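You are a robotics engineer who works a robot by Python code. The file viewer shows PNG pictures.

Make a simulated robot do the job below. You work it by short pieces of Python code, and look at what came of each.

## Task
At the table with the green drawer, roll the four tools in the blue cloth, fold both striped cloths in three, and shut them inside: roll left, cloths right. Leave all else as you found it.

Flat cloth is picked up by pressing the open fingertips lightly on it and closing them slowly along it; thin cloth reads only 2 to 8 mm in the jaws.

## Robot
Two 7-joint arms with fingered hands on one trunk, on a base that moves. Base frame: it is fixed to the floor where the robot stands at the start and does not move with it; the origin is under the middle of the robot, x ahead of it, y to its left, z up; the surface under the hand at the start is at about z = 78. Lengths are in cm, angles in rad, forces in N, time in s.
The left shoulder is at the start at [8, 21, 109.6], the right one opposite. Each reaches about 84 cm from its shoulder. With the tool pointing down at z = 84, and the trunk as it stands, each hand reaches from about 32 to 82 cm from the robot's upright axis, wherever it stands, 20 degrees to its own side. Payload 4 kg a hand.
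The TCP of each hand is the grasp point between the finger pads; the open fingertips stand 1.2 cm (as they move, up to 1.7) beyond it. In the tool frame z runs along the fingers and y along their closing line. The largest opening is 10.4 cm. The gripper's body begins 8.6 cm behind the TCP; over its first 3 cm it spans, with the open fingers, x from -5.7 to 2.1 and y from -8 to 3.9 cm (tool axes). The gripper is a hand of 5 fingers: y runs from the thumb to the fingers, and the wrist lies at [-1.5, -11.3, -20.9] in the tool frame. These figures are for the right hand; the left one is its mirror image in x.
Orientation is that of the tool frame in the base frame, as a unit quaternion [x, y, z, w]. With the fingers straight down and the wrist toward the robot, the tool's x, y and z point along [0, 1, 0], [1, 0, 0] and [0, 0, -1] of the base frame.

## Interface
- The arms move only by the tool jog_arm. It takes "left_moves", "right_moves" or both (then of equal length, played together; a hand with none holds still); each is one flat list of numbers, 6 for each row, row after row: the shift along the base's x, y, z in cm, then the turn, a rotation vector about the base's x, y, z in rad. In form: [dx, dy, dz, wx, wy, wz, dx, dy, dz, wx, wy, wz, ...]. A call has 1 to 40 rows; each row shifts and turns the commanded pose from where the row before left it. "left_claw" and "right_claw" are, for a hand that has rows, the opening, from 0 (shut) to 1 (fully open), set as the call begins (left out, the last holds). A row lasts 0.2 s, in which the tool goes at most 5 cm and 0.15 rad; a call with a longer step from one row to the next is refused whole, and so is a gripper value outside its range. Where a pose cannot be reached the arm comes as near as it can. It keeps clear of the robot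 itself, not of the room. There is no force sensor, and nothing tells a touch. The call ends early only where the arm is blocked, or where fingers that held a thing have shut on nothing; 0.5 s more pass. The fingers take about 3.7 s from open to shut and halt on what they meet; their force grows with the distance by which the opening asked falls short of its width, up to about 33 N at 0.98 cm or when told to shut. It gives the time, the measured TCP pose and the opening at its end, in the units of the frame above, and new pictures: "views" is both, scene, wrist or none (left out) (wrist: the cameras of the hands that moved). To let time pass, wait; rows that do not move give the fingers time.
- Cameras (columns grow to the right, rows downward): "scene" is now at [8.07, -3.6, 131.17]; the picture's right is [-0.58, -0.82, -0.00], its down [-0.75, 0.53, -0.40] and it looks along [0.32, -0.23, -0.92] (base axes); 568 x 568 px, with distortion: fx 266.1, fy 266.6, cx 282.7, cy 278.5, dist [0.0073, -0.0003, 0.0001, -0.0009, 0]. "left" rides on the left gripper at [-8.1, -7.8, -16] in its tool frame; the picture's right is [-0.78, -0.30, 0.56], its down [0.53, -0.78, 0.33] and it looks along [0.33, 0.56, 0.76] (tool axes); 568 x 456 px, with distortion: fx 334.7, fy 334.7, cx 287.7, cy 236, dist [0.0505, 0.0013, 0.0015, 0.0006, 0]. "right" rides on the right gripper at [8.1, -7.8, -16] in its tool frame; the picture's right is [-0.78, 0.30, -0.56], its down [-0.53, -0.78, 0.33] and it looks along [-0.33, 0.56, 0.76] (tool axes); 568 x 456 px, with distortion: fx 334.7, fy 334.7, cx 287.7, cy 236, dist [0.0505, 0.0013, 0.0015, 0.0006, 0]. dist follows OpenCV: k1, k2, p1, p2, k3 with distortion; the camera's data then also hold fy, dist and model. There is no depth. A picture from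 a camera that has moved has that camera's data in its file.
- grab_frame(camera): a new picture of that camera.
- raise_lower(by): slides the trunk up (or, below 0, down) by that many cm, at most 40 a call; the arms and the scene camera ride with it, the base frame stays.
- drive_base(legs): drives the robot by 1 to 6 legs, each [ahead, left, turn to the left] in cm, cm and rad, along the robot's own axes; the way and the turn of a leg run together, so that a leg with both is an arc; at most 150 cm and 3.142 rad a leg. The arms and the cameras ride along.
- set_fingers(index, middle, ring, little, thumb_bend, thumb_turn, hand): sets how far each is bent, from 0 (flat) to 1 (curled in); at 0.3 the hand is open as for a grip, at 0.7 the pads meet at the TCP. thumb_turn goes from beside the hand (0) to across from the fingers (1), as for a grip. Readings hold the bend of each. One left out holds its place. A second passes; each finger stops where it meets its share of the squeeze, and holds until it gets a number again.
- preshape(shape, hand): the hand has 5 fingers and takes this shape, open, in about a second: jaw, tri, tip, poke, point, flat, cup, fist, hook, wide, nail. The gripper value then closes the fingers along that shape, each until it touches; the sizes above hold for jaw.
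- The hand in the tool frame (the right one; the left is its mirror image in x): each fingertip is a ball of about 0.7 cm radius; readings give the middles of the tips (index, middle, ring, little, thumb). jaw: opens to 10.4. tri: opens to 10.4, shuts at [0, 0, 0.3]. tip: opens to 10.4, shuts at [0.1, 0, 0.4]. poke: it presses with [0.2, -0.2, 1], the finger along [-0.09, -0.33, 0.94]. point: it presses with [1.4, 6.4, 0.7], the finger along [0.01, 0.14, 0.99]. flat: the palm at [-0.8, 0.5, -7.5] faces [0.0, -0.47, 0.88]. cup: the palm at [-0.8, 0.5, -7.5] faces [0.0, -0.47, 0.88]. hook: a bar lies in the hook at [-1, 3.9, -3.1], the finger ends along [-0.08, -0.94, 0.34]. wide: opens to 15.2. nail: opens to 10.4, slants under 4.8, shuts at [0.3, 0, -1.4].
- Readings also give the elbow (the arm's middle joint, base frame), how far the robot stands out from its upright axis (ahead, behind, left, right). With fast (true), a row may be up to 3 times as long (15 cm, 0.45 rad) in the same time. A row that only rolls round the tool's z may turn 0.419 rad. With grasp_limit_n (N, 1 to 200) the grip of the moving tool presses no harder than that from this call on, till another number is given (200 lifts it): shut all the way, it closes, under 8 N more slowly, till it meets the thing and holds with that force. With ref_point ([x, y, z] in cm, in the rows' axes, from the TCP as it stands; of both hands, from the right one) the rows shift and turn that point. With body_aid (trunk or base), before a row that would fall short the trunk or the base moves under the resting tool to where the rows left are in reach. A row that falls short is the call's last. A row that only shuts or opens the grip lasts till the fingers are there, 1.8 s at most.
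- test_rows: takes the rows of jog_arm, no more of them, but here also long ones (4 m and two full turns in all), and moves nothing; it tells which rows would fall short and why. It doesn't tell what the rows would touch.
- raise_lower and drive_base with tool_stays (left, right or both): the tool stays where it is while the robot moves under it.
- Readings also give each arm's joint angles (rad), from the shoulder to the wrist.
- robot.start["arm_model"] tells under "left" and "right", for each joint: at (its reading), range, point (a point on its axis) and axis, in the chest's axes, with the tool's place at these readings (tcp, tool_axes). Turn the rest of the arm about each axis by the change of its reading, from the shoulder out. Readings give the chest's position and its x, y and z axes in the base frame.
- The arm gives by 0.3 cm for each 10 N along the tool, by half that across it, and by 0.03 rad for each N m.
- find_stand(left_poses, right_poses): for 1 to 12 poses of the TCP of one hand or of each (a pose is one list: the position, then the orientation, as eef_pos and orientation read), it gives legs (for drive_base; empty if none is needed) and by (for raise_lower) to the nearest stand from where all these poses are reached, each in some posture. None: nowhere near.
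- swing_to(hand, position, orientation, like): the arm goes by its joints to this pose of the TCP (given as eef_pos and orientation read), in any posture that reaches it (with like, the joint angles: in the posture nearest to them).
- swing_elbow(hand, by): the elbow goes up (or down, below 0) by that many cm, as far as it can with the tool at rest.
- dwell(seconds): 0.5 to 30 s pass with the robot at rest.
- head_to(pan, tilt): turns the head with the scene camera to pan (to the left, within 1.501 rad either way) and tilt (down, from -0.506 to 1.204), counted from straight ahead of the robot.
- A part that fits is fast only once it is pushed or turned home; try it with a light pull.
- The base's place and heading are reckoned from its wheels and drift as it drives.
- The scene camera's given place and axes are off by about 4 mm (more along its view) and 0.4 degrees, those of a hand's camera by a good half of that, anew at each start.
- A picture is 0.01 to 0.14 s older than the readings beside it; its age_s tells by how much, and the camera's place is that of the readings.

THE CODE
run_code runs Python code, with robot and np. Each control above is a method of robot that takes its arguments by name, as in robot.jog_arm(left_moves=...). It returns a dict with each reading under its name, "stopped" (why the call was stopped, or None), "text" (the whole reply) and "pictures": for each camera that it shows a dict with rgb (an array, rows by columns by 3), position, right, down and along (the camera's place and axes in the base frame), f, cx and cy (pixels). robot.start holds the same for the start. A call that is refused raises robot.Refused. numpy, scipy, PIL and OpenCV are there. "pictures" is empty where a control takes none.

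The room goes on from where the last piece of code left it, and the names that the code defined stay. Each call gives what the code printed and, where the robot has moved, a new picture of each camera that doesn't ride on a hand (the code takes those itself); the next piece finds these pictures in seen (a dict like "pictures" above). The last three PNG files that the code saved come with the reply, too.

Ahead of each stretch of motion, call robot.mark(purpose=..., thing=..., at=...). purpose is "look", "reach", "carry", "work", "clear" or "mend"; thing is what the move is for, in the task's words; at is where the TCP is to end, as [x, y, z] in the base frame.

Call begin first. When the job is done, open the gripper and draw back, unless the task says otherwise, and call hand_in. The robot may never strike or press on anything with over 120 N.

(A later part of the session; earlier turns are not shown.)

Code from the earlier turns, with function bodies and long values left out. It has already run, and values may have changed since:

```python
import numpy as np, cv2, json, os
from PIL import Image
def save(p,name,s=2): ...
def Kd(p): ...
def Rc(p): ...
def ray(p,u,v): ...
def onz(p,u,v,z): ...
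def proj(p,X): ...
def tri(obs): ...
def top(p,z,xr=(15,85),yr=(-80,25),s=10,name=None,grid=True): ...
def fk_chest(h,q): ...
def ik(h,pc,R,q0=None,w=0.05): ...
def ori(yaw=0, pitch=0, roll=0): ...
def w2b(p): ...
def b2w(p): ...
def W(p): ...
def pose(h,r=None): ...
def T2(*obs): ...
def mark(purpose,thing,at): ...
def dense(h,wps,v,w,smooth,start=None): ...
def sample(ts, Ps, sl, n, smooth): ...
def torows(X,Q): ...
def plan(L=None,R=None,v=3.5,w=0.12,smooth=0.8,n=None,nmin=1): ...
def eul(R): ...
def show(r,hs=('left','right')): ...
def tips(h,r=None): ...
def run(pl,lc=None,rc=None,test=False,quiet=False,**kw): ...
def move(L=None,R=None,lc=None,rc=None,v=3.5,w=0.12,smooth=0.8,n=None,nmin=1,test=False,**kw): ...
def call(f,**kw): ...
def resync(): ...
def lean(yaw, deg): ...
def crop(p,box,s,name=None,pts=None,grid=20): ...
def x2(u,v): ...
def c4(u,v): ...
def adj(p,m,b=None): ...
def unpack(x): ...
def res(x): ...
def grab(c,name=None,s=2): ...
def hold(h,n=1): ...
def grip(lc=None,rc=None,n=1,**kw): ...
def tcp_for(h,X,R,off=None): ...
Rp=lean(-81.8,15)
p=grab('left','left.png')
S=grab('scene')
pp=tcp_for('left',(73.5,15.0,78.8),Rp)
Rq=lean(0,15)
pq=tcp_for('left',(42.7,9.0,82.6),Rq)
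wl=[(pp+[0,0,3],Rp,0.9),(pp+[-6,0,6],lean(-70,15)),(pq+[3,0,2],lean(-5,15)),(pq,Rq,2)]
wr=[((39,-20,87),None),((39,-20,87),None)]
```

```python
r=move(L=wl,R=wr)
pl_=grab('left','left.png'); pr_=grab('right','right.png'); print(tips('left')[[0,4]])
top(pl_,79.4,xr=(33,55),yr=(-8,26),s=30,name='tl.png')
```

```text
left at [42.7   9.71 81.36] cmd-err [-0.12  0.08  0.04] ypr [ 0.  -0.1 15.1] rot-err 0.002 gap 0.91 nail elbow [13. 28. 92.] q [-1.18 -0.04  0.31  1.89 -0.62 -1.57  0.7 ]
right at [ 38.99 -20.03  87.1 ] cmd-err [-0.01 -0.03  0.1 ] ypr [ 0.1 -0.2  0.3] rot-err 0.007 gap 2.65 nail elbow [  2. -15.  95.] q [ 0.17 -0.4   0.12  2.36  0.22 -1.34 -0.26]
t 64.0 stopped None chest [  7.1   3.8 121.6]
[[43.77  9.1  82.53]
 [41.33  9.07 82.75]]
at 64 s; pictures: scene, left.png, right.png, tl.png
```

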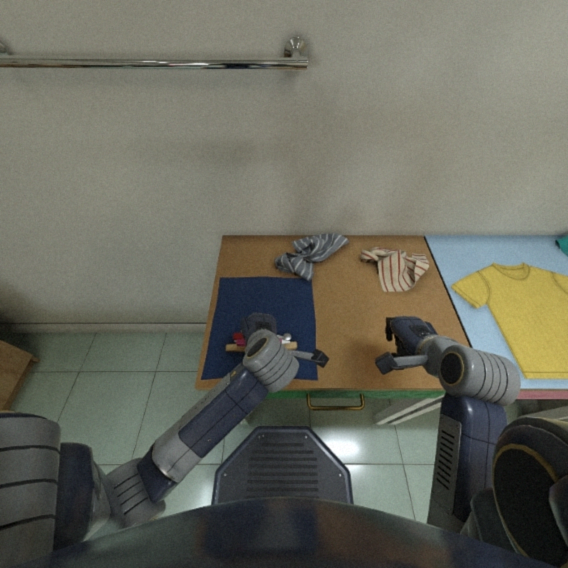

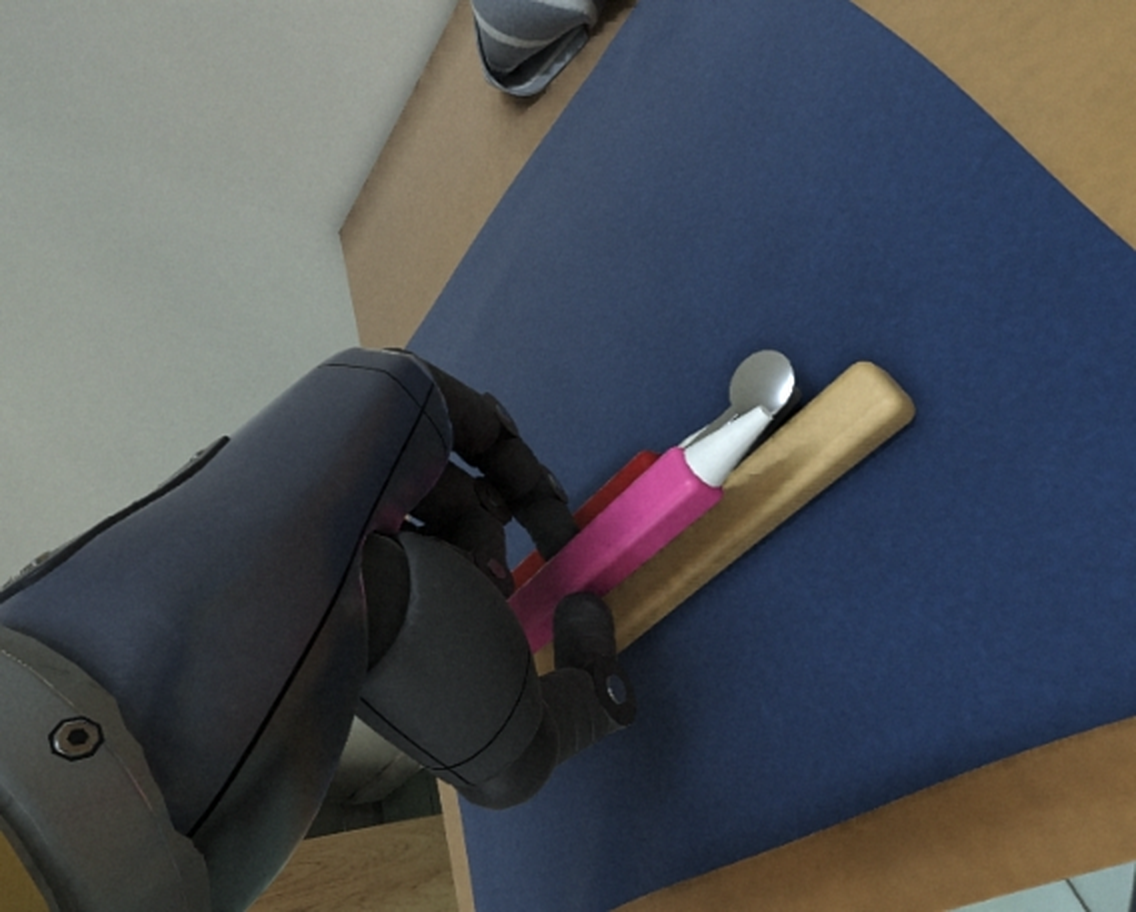

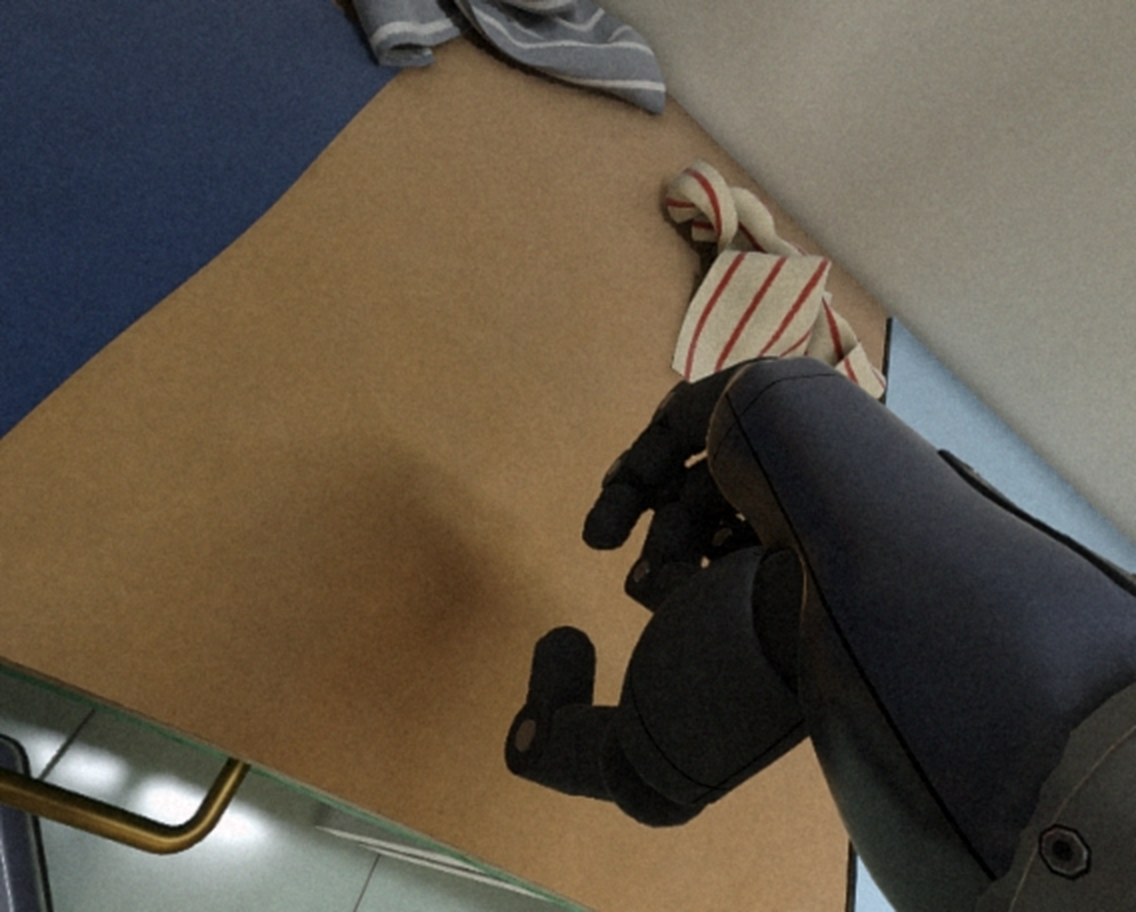

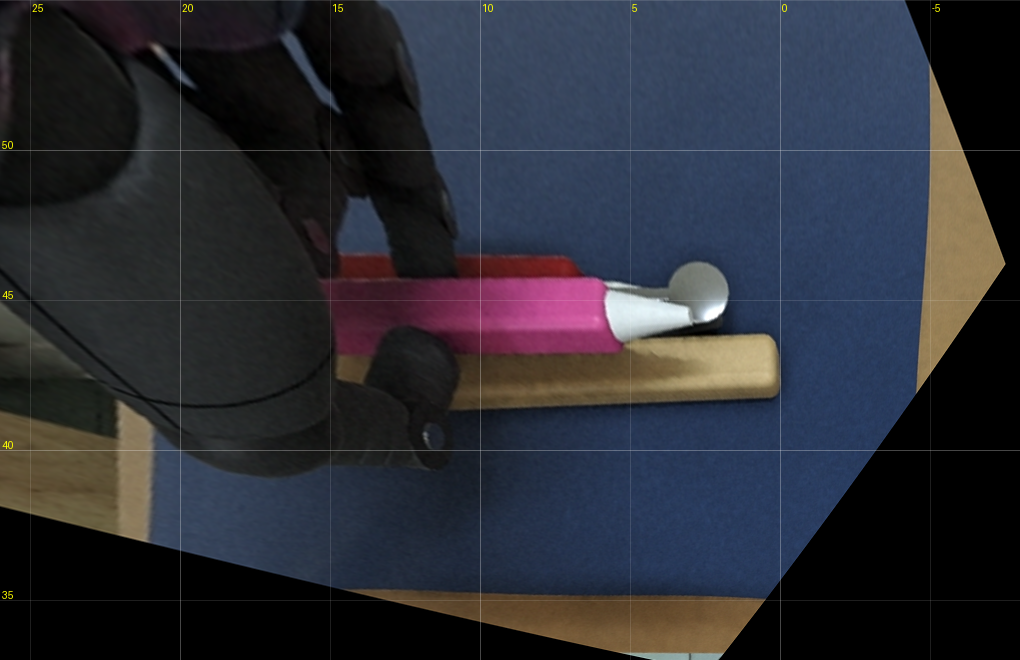

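```python
r=move(L=[((43.05,9.65,79.45),None,1.0)],smooth=0.5)
r=grip(lc=1.9)
mark('reach','the near corners of the blue cloth',(36,21.5,83))
wl=[((43.05,9.65,82.5),None,1.5),((41,13,84.5),None),((36.3,21.6,84),ori(0))]
wr=[((39,-20,87),None),((36.1,-3.2,84),ori(0))]
pl=plan(L=wl,R=wr); run(pl,test=True)
r=run(pl)
r=call('preshape',shape='tri',hand='left'); r=call('preshape',shape='tri',hand='right'); print(r['left_fingertips'],r['right_fingertips'])
pl_=grab('left','left.png'); pr_=grab('right','right.png');S=grab('scene'); top(S,79.5,xr=(30,60),yr=(-25,27),s=20,name='t.png')
```

```text
left at [42.87  9.66 79.67] cmd-err [-0.18  0.01  0.22] ypr [ 0.  0. 15.] rot-err 0.001 gap 0.92 nail elbow [13. 28. 92.] q [-1.18 -0.06  0.31  1.85 -0.62 -1.52  0.74]
t 64.9 stopped None chest [  7.1   3.9 121.6]
left at [42.88  9.63 79.62] cmd-err [-0.17 -0.02  0.17] ypr [-0.1  0.  14.9] rot-err 0.004 gap 1.89 nail elbow [13. 28. 92.] q [-1.18 -0.06  0.31  1.85 -0.62 -1.52  0.74]
t 66.2 stopped None chest [  7.1   3.8 121.6]
8 rows: every row is in reach
left fingertips at the last pose, as now bent (base frame): [[42.8, 7.3, 85.4], [41.5, 8.9, 89.9], [41.8, 10.6, 90.5], [42.2, 11.7, 91.1], [39.7, 8.4, 85.5]]
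right fingertips at the last pose, as now bent (base frame): [[34.8, -15.7, 85.5], [32.1, -15.9, 88.8], [31.3, -17.3, 89.7], [30.8, -18.4, 90.3], [30.9, -14.3, 85.6]]
left at [36.21 21.62 84.04] cmd-err [-0.09  0.02  0.04] ypr [-0.1 -0.1 -0.1] rot-err 0.003 gap 1.98 nail elbow [  3.  44. 102.] q [-1.04 -0.78  0.44  2.35 -0.16 -1.16  0.83]
right at [36.   -3.17 84.11] cmd-err [-0.1   0.03  0.11] ypr [ 0. -0.  0.] rot-err 0.001 gap 2.65 nail elbow [ -1. -18.  96.] q [ 0.04 -0.5  -0.68  2.23 -0.62 -1.24  0.51]
t 69.2 stopped None chest [  7.    4.  121.6]
[[-0.78, 5.73, 0.25], [0.91, 5.91, 0.39], [2.44, -0.72, -5.51], [3.66, -0.95, -6.21], [-0.03, -6.05, 0.0]] [[0.74, 5.8, 0.33], [-0.9, 5.47, 0.38], [-2.55, -0.71, -5.6], [-3.75, -0.77, -6.18], [0.03, -5.82, 0.16]]
at 74 s; pictures: scene, left.png, right.png, t.png
```

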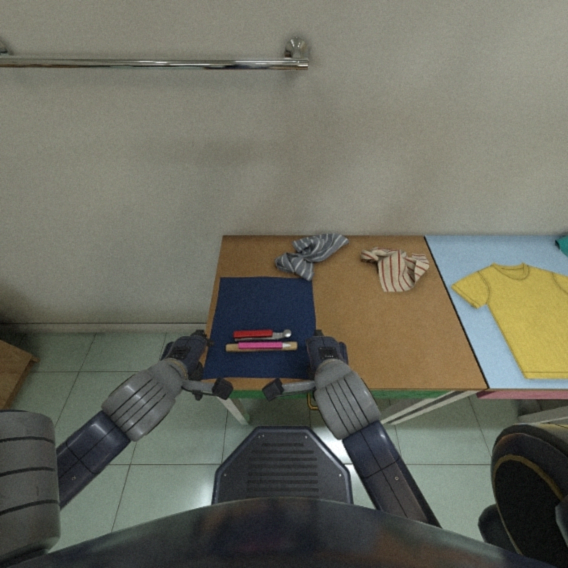

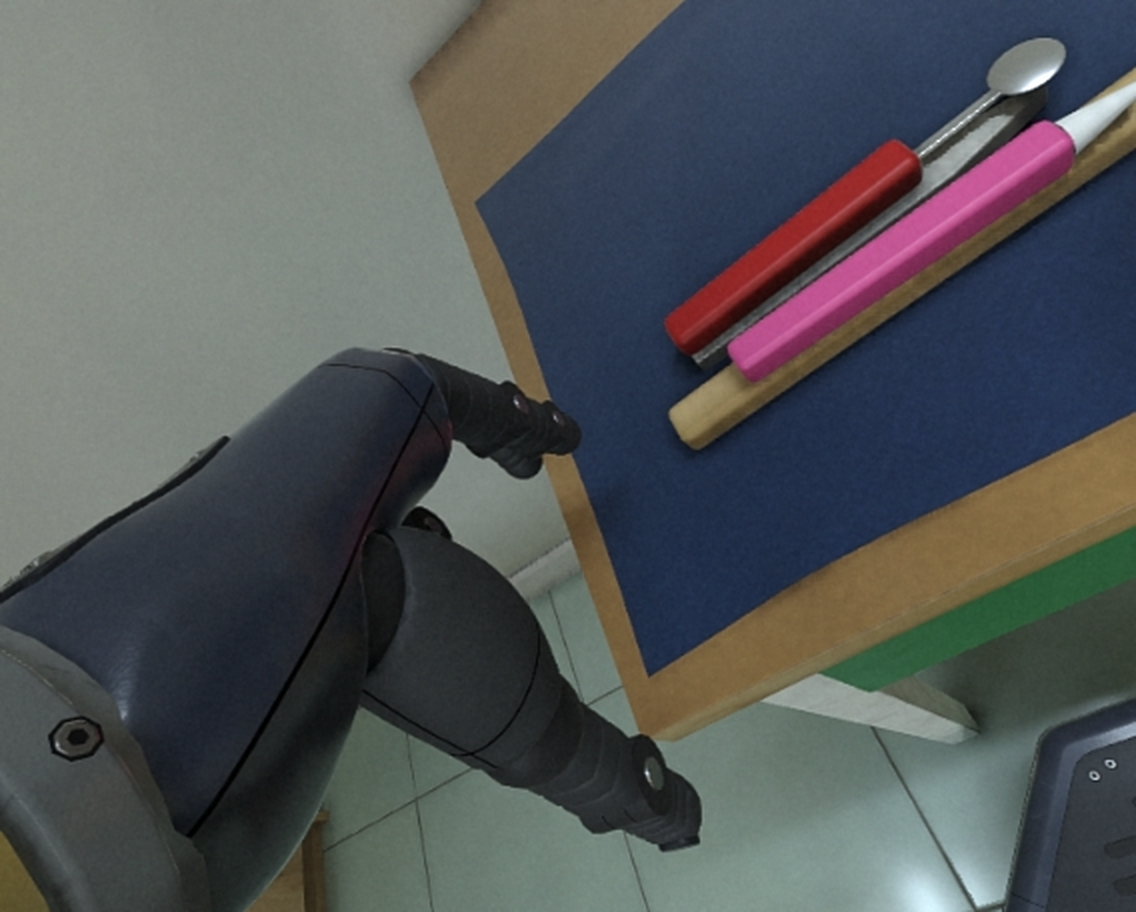

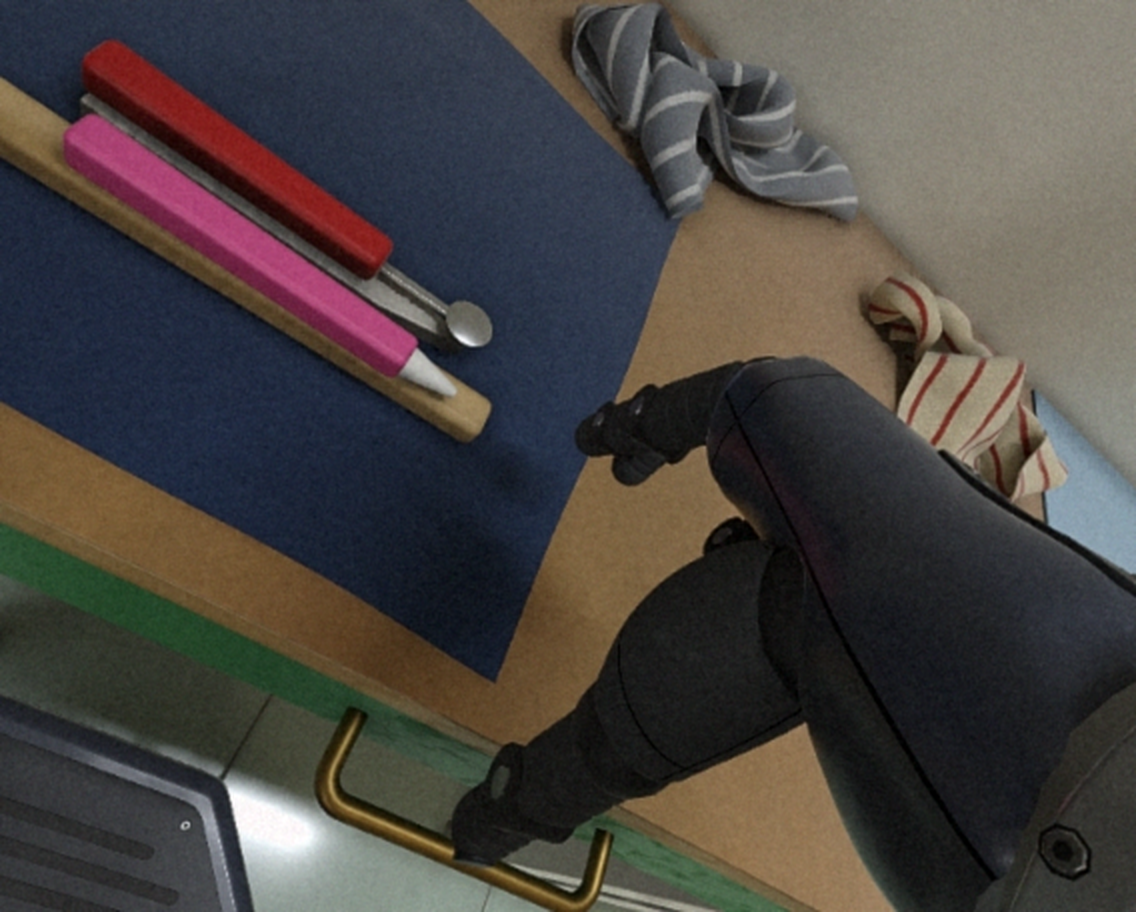

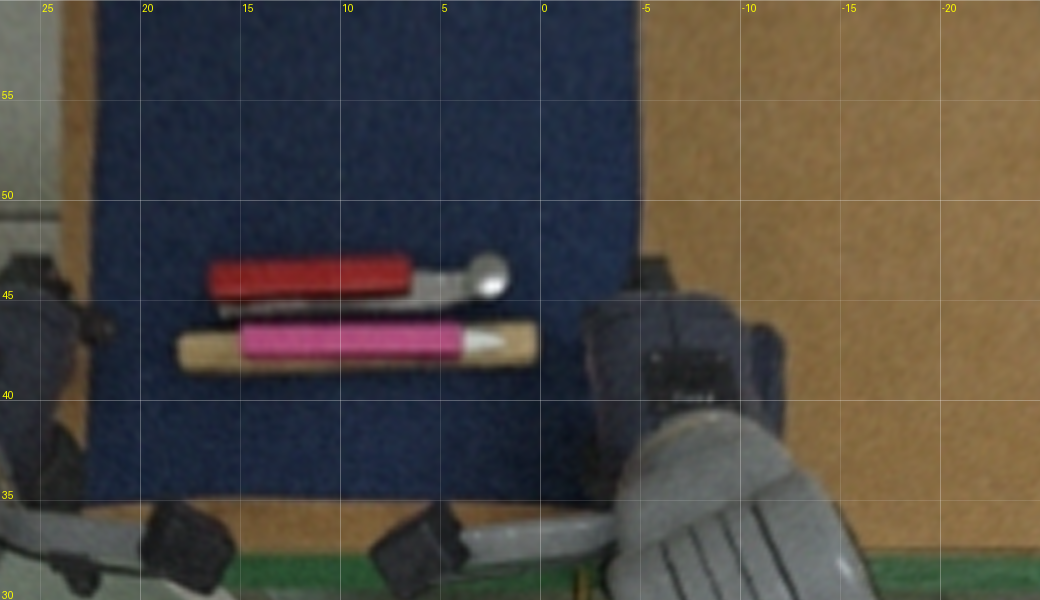

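```python
cl=onz(pl_,*x2(650,677),78.15); cr=onz(pr_,*x2(496,682),78.15); print(cl,cr)
print('edge',onz(pl_,*x2(706,645),78.15),onz(pr_,*x2(440,646),78.15))
mark('reach','the near corners of the blue cloth',(37.4,21.2,79))
r=move(L=[((37.45,21.1,80.3),ori(0))],R=[((37.2,-2.8,80.3),ori(0))],lc=2.6,rc=2.6,n=14,grasp_limit_n=15)
print(tips('left')[[0,1,4]],tips('right')[[0,1,4]]); print(r['left_fingertips'],r['right_fingertips'])
```

```text
[34.9151877  23.25694418 78.15      ] [34.80560624 -4.68249316 78.15      ]
edge [34.97133208 20.85898868 78.15      ] [34.98232164 -2.24915298 78.15      ]
left at [37.37 21.14 80.34] cmd-err [-0.08  0.04  0.04] ypr [-0.1 -0.   0. ] rot-err 0.002 gap 2.41 tri elbow [  4.  43. 100.] q [-1.04 -0.72  0.41  2.22 -0.2  -1.07  0.85]
right at [37.04 -2.73 80.44] cmd-err [-0.16  0.07  0.14] ypr [ 0.  -0.2 -0. ] rot-err 0.003 gap 2.56 tri elbow [ -1. -18.  96.] q [ 0.04 -0.49 -0.63  2.1  -0.6  -1.12  0.54]
t 78.4 stopped None chest [  7.1   3.9 121.6]
[[39.38 20.2  79.93]
 [39.32 22.04 79.99]
 [35.31 21.2  80.04]] [[39.09 -1.78 80.02]
 [39.04 -3.66 80.01]
 [34.94 -2.67 80.09]]
[[-0.93, 2.02, 0.41], [0.91, 1.95, 0.35], [2.44, -0.72, -5.51], [3.61, -0.79, -6.2], [0.06, -2.06, 0.3]] [[0.95, 2.05, 0.41], [-0.93, 2.0, 0.42], [-2.48, -0.75, -5.47], [-3.61, -0.82, -6.27], [0.06, -2.1, 0.36]]
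at 78 s; pictures: scene
```

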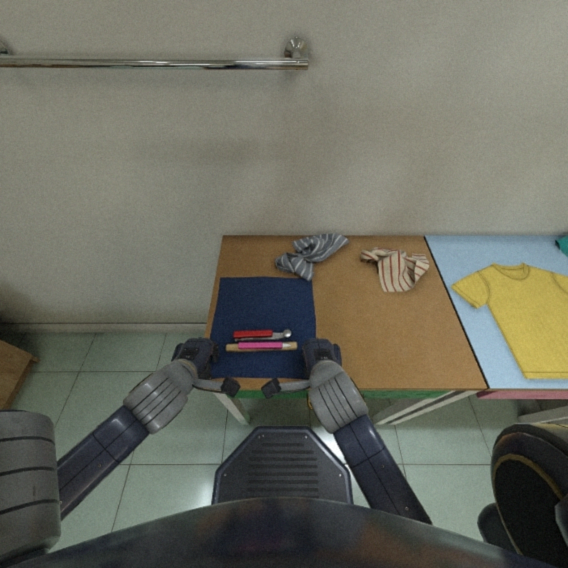

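```python
r=move(L=[((37.45,21.1,78.9),None,0.6)],R=[((37.45,-2.8,78.85),None,0.6)],smooth=0.4)
print(tips('left')[[0,1,4]],tips('right')[[0,1,4]])
r=move(L=[((38.45,21.1,78.9),None)],R=[((38.45,-2.8,78.85),None)],lc=0,rc=0,n=7,smooth=0.5)
print(tips('left')[[0,1,4]],tips('right')[[0,1,4]])
pl_=grab('left','left.png'); pr_=grab('right','right.png')
```

```text
left at [37.36 21.08 79.27] cmd-err [-0.09 -0.02  0.37] ypr [-0.1  0.2 -0.1] rot-err 0.005 gap 2.41 tri elbow [  4.  43. 100.] q [-1.05 -0.73  0.4   2.18 -0.22 -1.04  0.88]
right at [37.26 -2.81 79.22] cmd-err [-0.19 -0.01  0.37] ypr [0.  0.1 0.1] rot-err 0.002 gap 2.57 tri elbow [ -1. -18.  96.] q [ 0.05 -0.49 -0.6   2.07 -0.59 -1.08  0.55]
t 79.4 stopped None chest [  6.9   3.9 121.6]
[[39.37 20.14 78.87]
 [39.31 21.98 78.92]
 [35.13 21.   78.95]] [[39.31 -1.86 78.81]
 [39.26 -3.74 78.8 ]
 [35.16 -2.75 78.86]]
left at [38.25 20.98 79.26] cmd-err [-0.2  -0.12  0.36] ypr [-0.1  0.1 -0.3] rot-err 0.006 gap 0.0 tri elbow [  4.  43. 100.] q [-1.07 -0.7   0.44  2.17 -0.18 -1.05  0.84]
right at [38.25 -2.7  79.32] cmd-err [-0.2   0.1   0.47] ypr [0.  0.1 0.1] rot-err 0.002 gap 0.0 tri elbow [  0. -17.  95.] q [ 0.06 -0.45 -0.61  2.05 -0.57 -1.1   0.54]
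t 82.7 stopped None chest [  6.9   3.9 121.6]
[[38.23 20.05 78.95]
 [38.23 22.14 79.03]
 [37.61 20.91 78.96]] [[38.51 -1.82 78.96]
 [38.35 -3.66 78.84]
 [37.51 -2.67 78.8 ]]
at 83 s; pictures: scene, left.png, right.png
```

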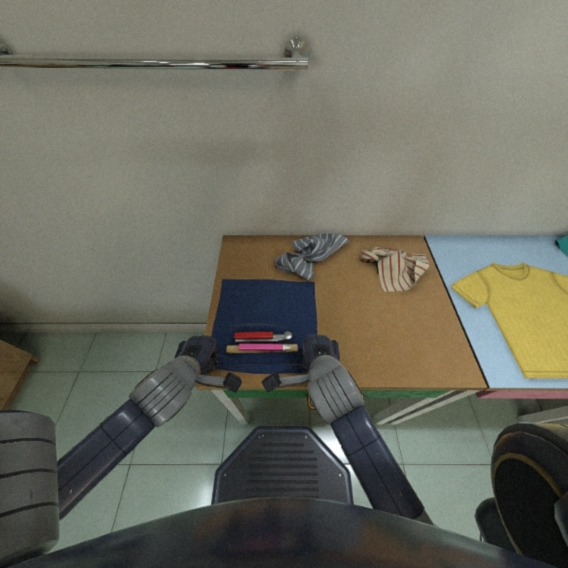

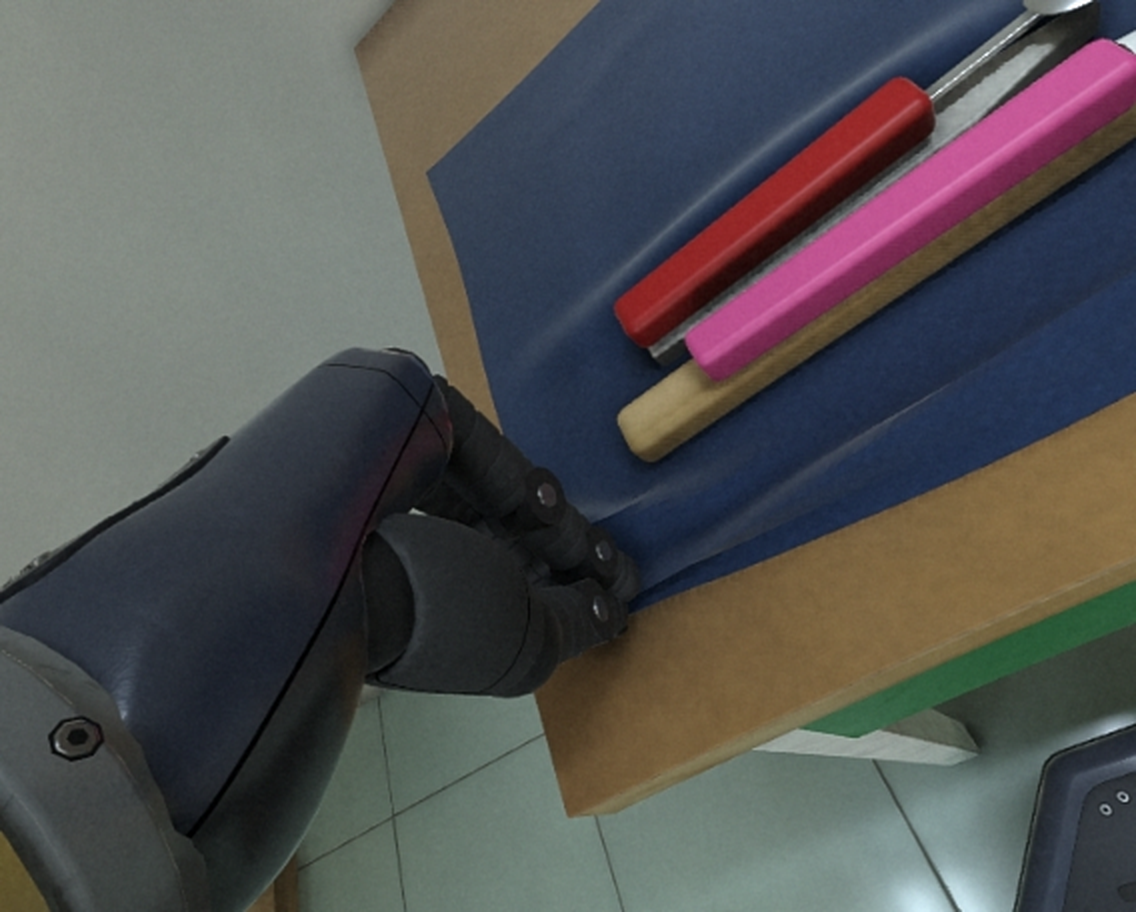

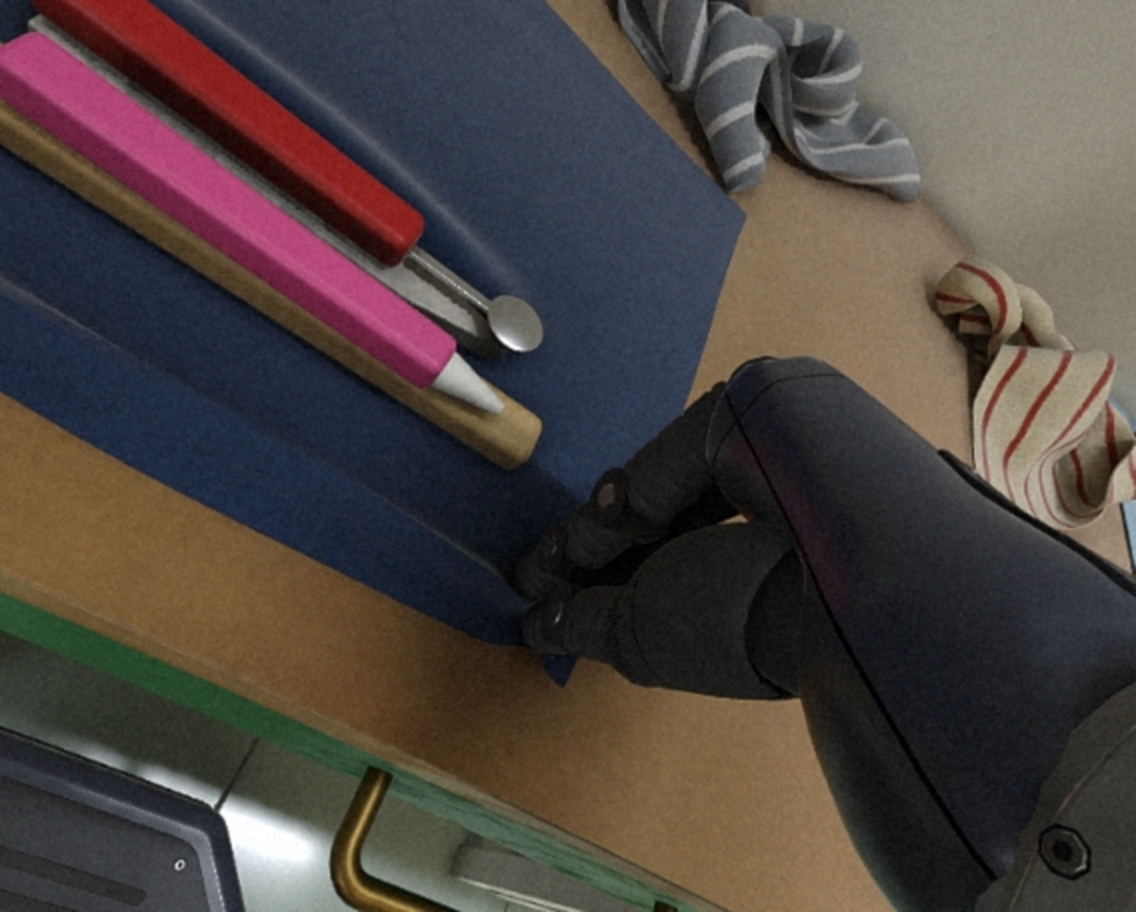

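```python
mark('work','roll the tools in the blue cloth: bring the near edge over them',(46,21.1,81.5))
def both(wps,bl=21.1,br=-2.8,**kw):
    return move(L=[((a,bl,z),ori(0,p)) for a,z,p in wps],R=[((a,br,z),ori(0,p)) for a,z,p in wps],**kw)
r=both([(38.6,80.3,0),(39.5,81.5,-5),(41,82.3,-10)],v=0.9,smooth=0.5)
pl_=grab('left','left.png'); pr_=grab('right','right.png')
```

```text
left at [40.95 21.1  82.35] cmd-err [-0.05 -0.    0.05] ypr [ -0.  -10.1  -0.2] rot-err 0.004 gap 0.0 tri elbow [ 9. 37. 95.] q [-1.21 -0.42  0.85  2.16  0.1  -1.44  0.5 ]
right at [40.88 -2.78 82.41] cmd-err [-0.12  0.02  0.11] ypr [ -0.1 -10.   -0. ] rot-err 0.002 gap 0.0 tri elbow [ 10. -18.  92.] q [ 0.15 -0.12 -0.71  2.05 -0.31 -1.54  0.48]
t 84.6 stopped None chest [  7.1   3.9 121.6]
at 85 s; pictures: scene, left.png, right.png
```

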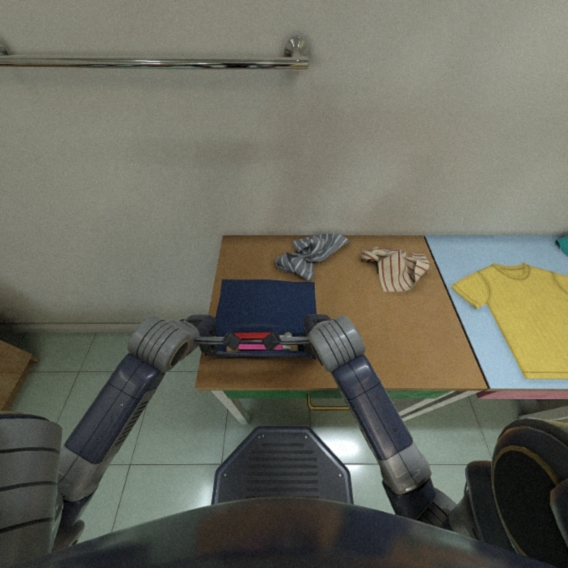

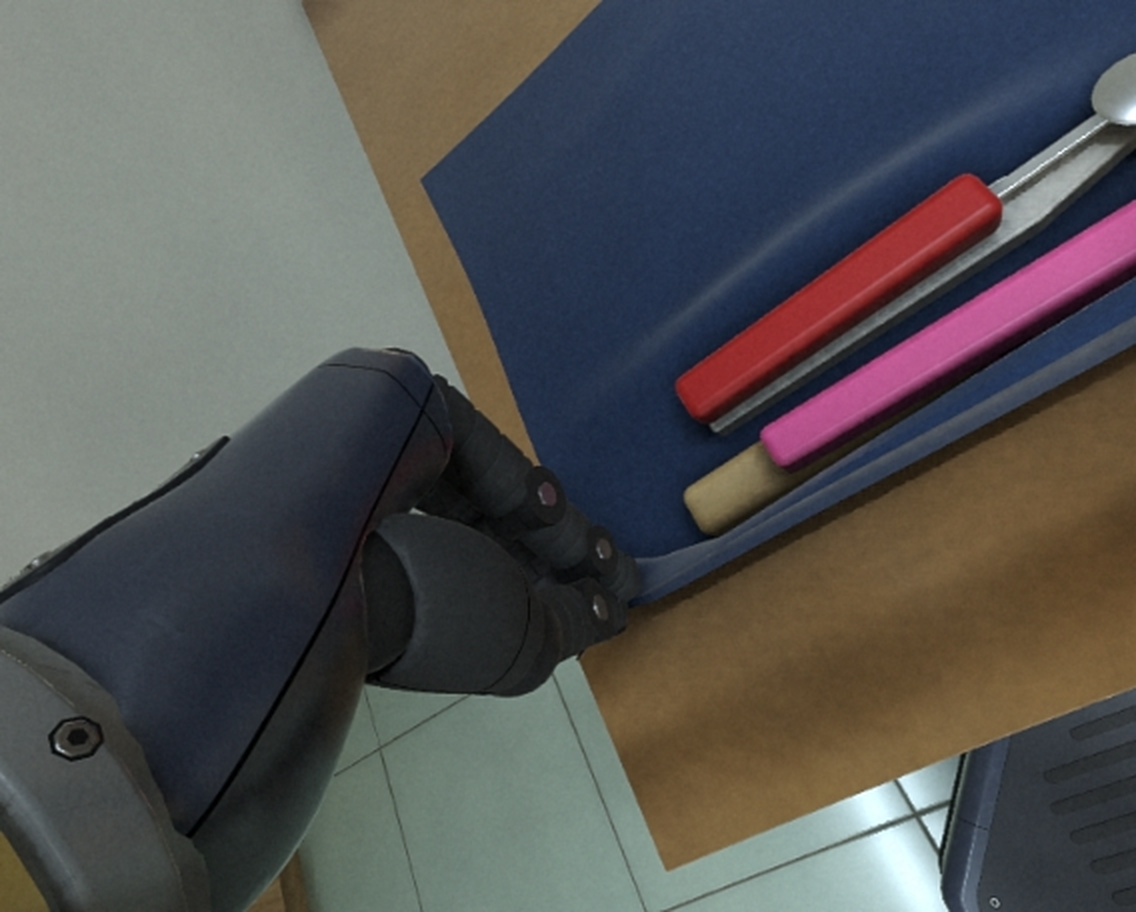

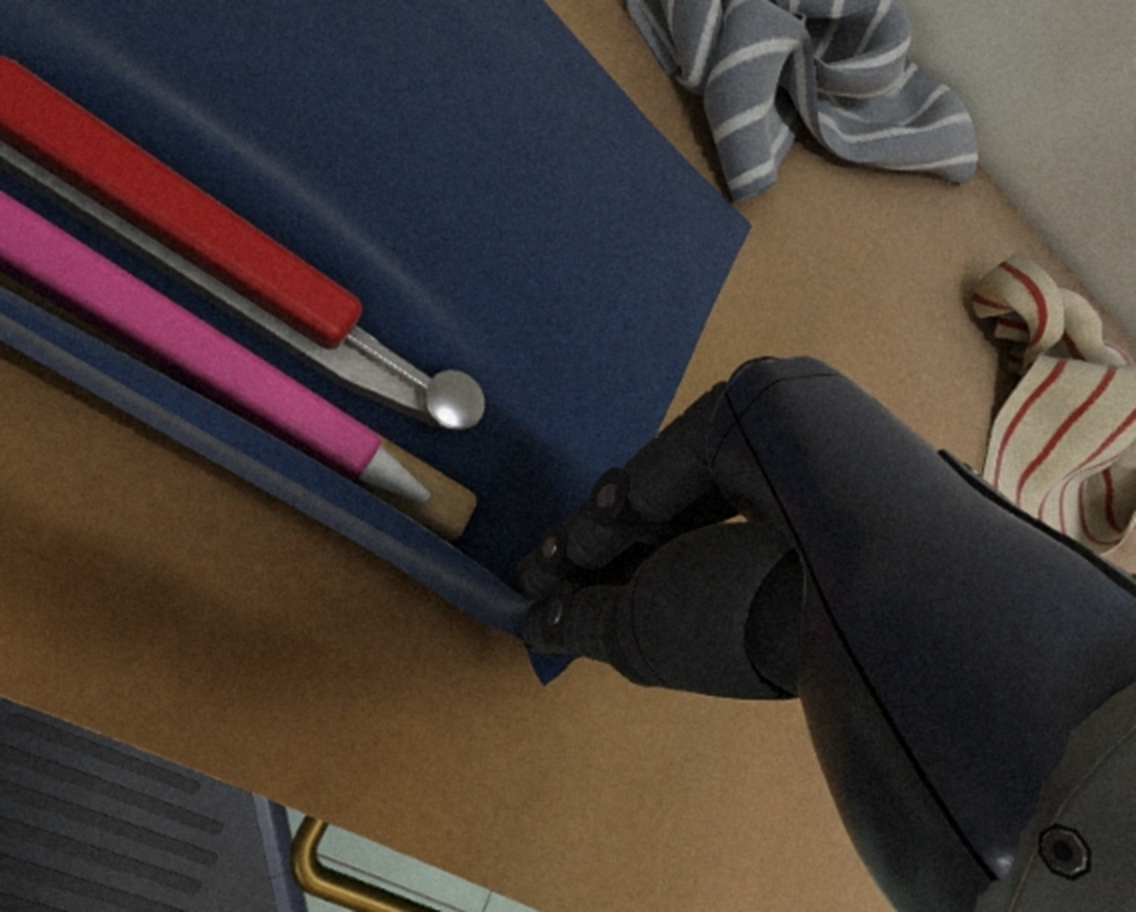

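```python
r=both([(43,83.0,-16),(45.5,83.1,-24)],bl=21.2,br=-2.9,v=0.9,smooth=0.5)
pl_=grab('left','left.png'); pr_=grab('right','right.png')
```

```text
left at [45.46 21.14 83.15] cmd-err [-0.04 -0.06  0.05] ypr [ -0.1 -24.   -0.1] rot-err 0.001 gap 0.0 tri elbow [18. 15. 93.] q [-1.1   0.35  1.23  1.89 -0.3  -1.76 -0.23]
right at [45.44 -2.95 83.21] cmd-err [-0.06 -0.05  0.11] ypr [ -0.3 -24.   -0.1] rot-err 0.006 gap 0.0 tri elbow [ 22. -19.  92.] q [ 0.13  0.29 -0.66  1.79  0.06 -1.82  0.55]
t 86.4 stopped None chest [  7.2   3.9 121.5]
at 88 s; pictures: scene, left.png, right.png
```

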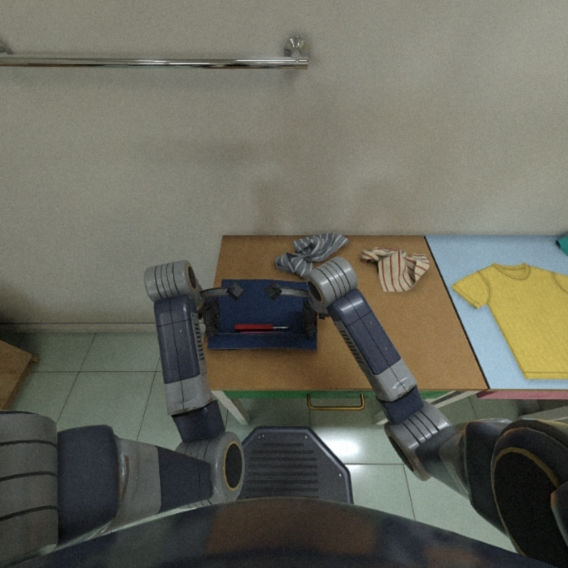

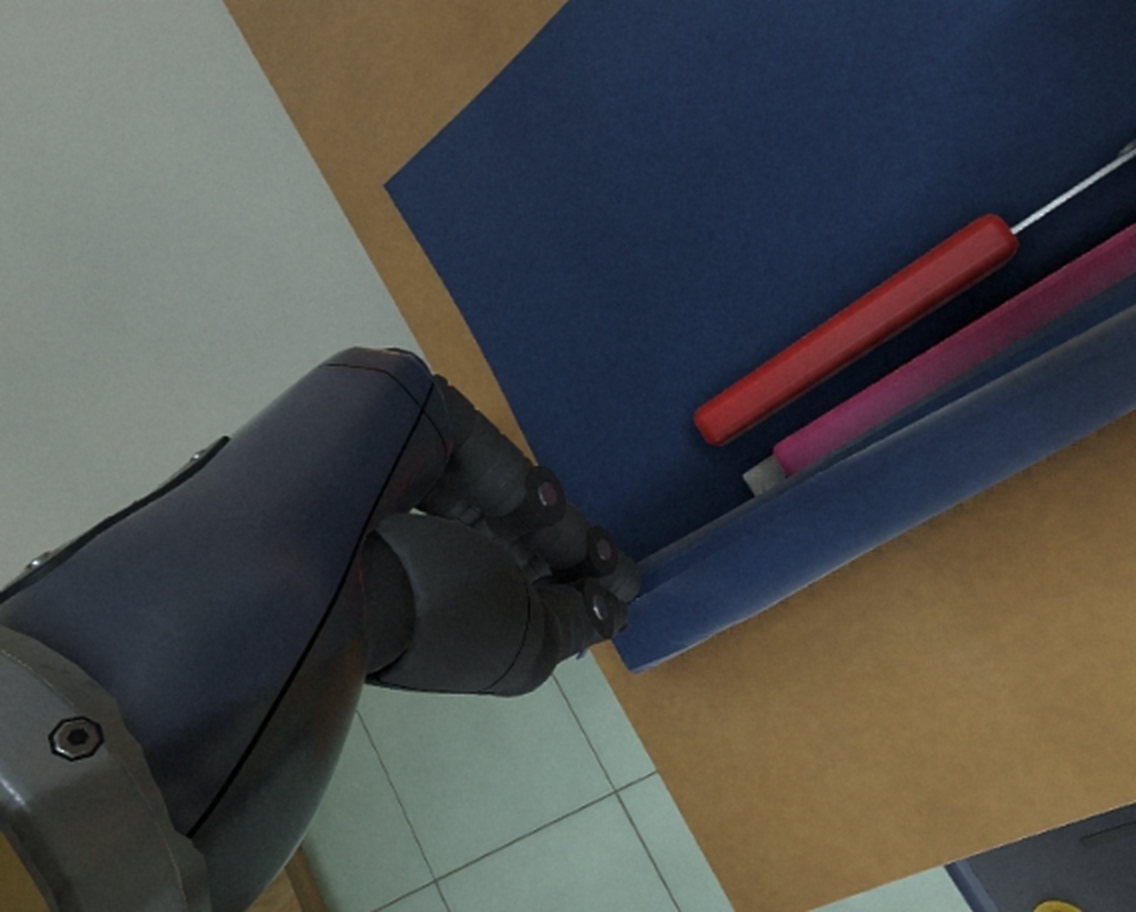

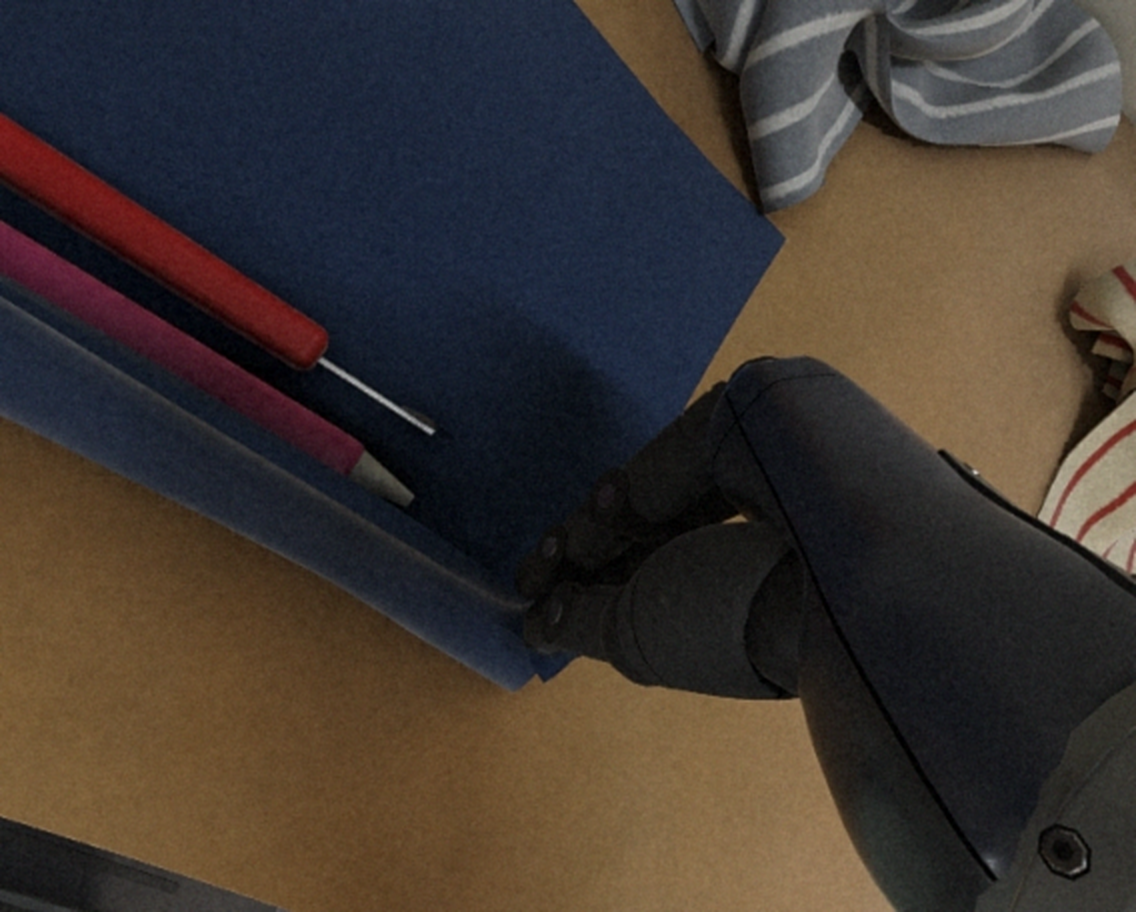

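```python
def bright(p,g=0.6):
    q=dict(p); q['rgb']=(255*(p['rgb']/255.)**g).astype('u1'); return q
print('handle left end',T2((pl_,708,425),(pl_,708,425)) if 0 else onz(pl_,*x2(708,425),79.3))
print('handle right end',T2((pl_,1012,235),(pr_,320,358)))
S=grab('scene')
a=top(bright(pl_),79.3,xr=(36,56),yr=(-8,26),s=32); b=top(bright(pr_),79.3,xr=(36,56),yr=(-8,26),s=32)
a.save('tl.png'); b.save('tr.png'); crop(bright(S),(190,290,340,370),7,'a.png')
```

```text
handle left end [48.08461582 16.04344721 79.3       ]
handle right end (array([47.96,  6.3 , 78.91]), [[np.float64(-0.9), np.float64(-1.2)], [np.float64(-0.8), np.float64(1.1)]])
at 88 s; pictures: tl.png, tr.png, a.png
```

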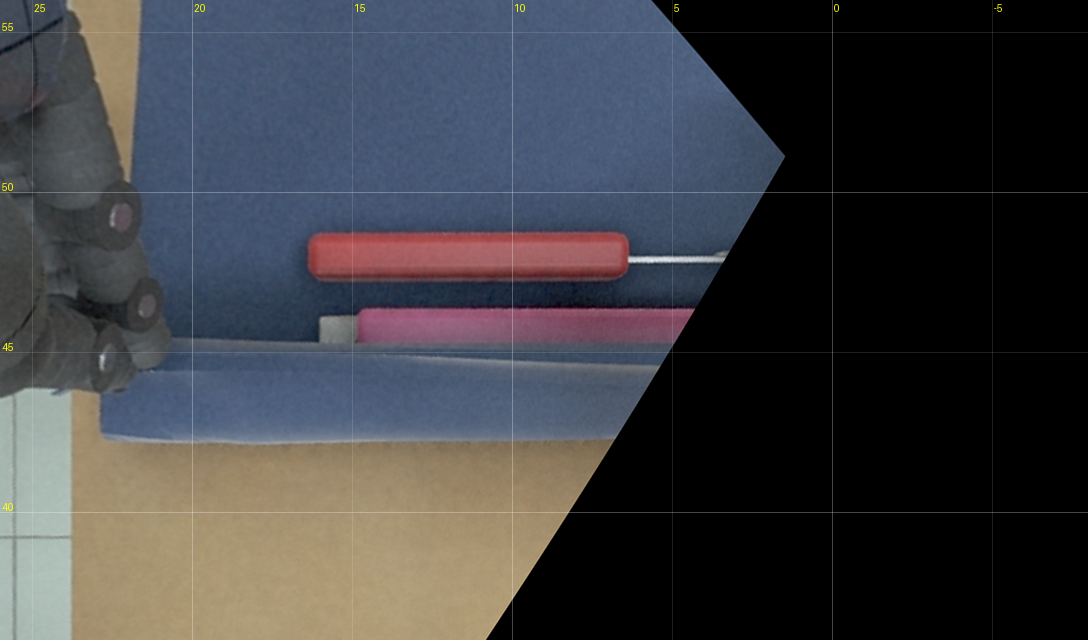

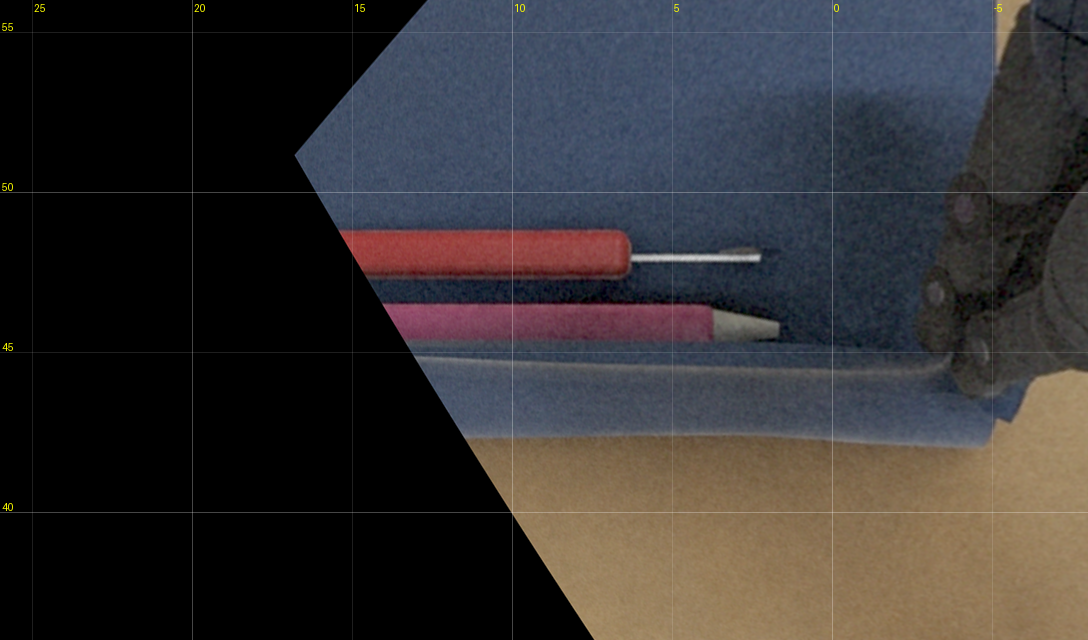

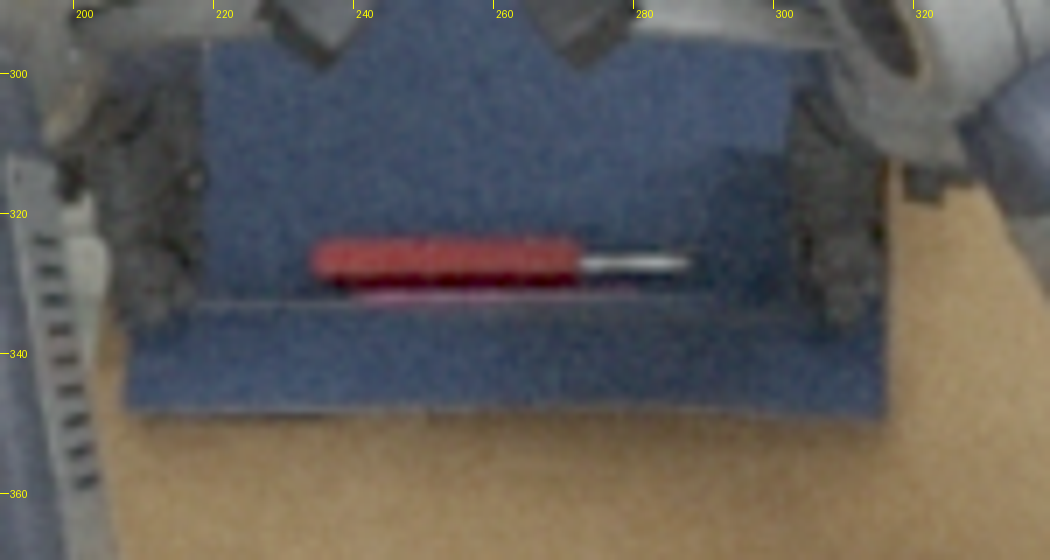

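```python
r=both([(48.3,82.6,-28),(50.3,81.4,-30),(50.8,80.0,-30)],bl=21.2,br=-2.9,v=0.8,smooth=0.5)
pl_=grab('left','left.png'); pr_=grab('right','right.png');S=grab('scene')
a=top(bright(pl_),79.8,xr=(38,58),yr=(-8,26),s=30); b=top(bright(pr_),79.8,xr=(38,58),yr=(-8,26),s=30)
A=np.array(a); Bm=np.array(b); A[:,510:]=Bm[:,510:]; Image.fromarray(A).save('tl.png')
```

```text
left at [50.78 21.13 80.02] cmd-err [-0.02 -0.07  0.02] ypr [  0.1 -29.9  -0. ] rot-err 0.002 gap 0.0 tri elbow [24. 13. 96.] q [-0.81  0.55  1.08  1.54 -0.46 -1.68 -0.31]
right at [50.78 -2.89 80.07] cmd-err [-0.02  0.01  0.07] ypr [ -0.  -29.8  -0.1] rot-err 0.004 gap 0.0 tri elbow [ 27. -20.  94.] q [ 0.1   0.48 -0.64  1.45  0.22 -1.73  0.54]
t 89.9 stopped None chest [  7.3   3.9 121.6]
at 91 s; pictures: scene, left.png, right.png, tl.png
```

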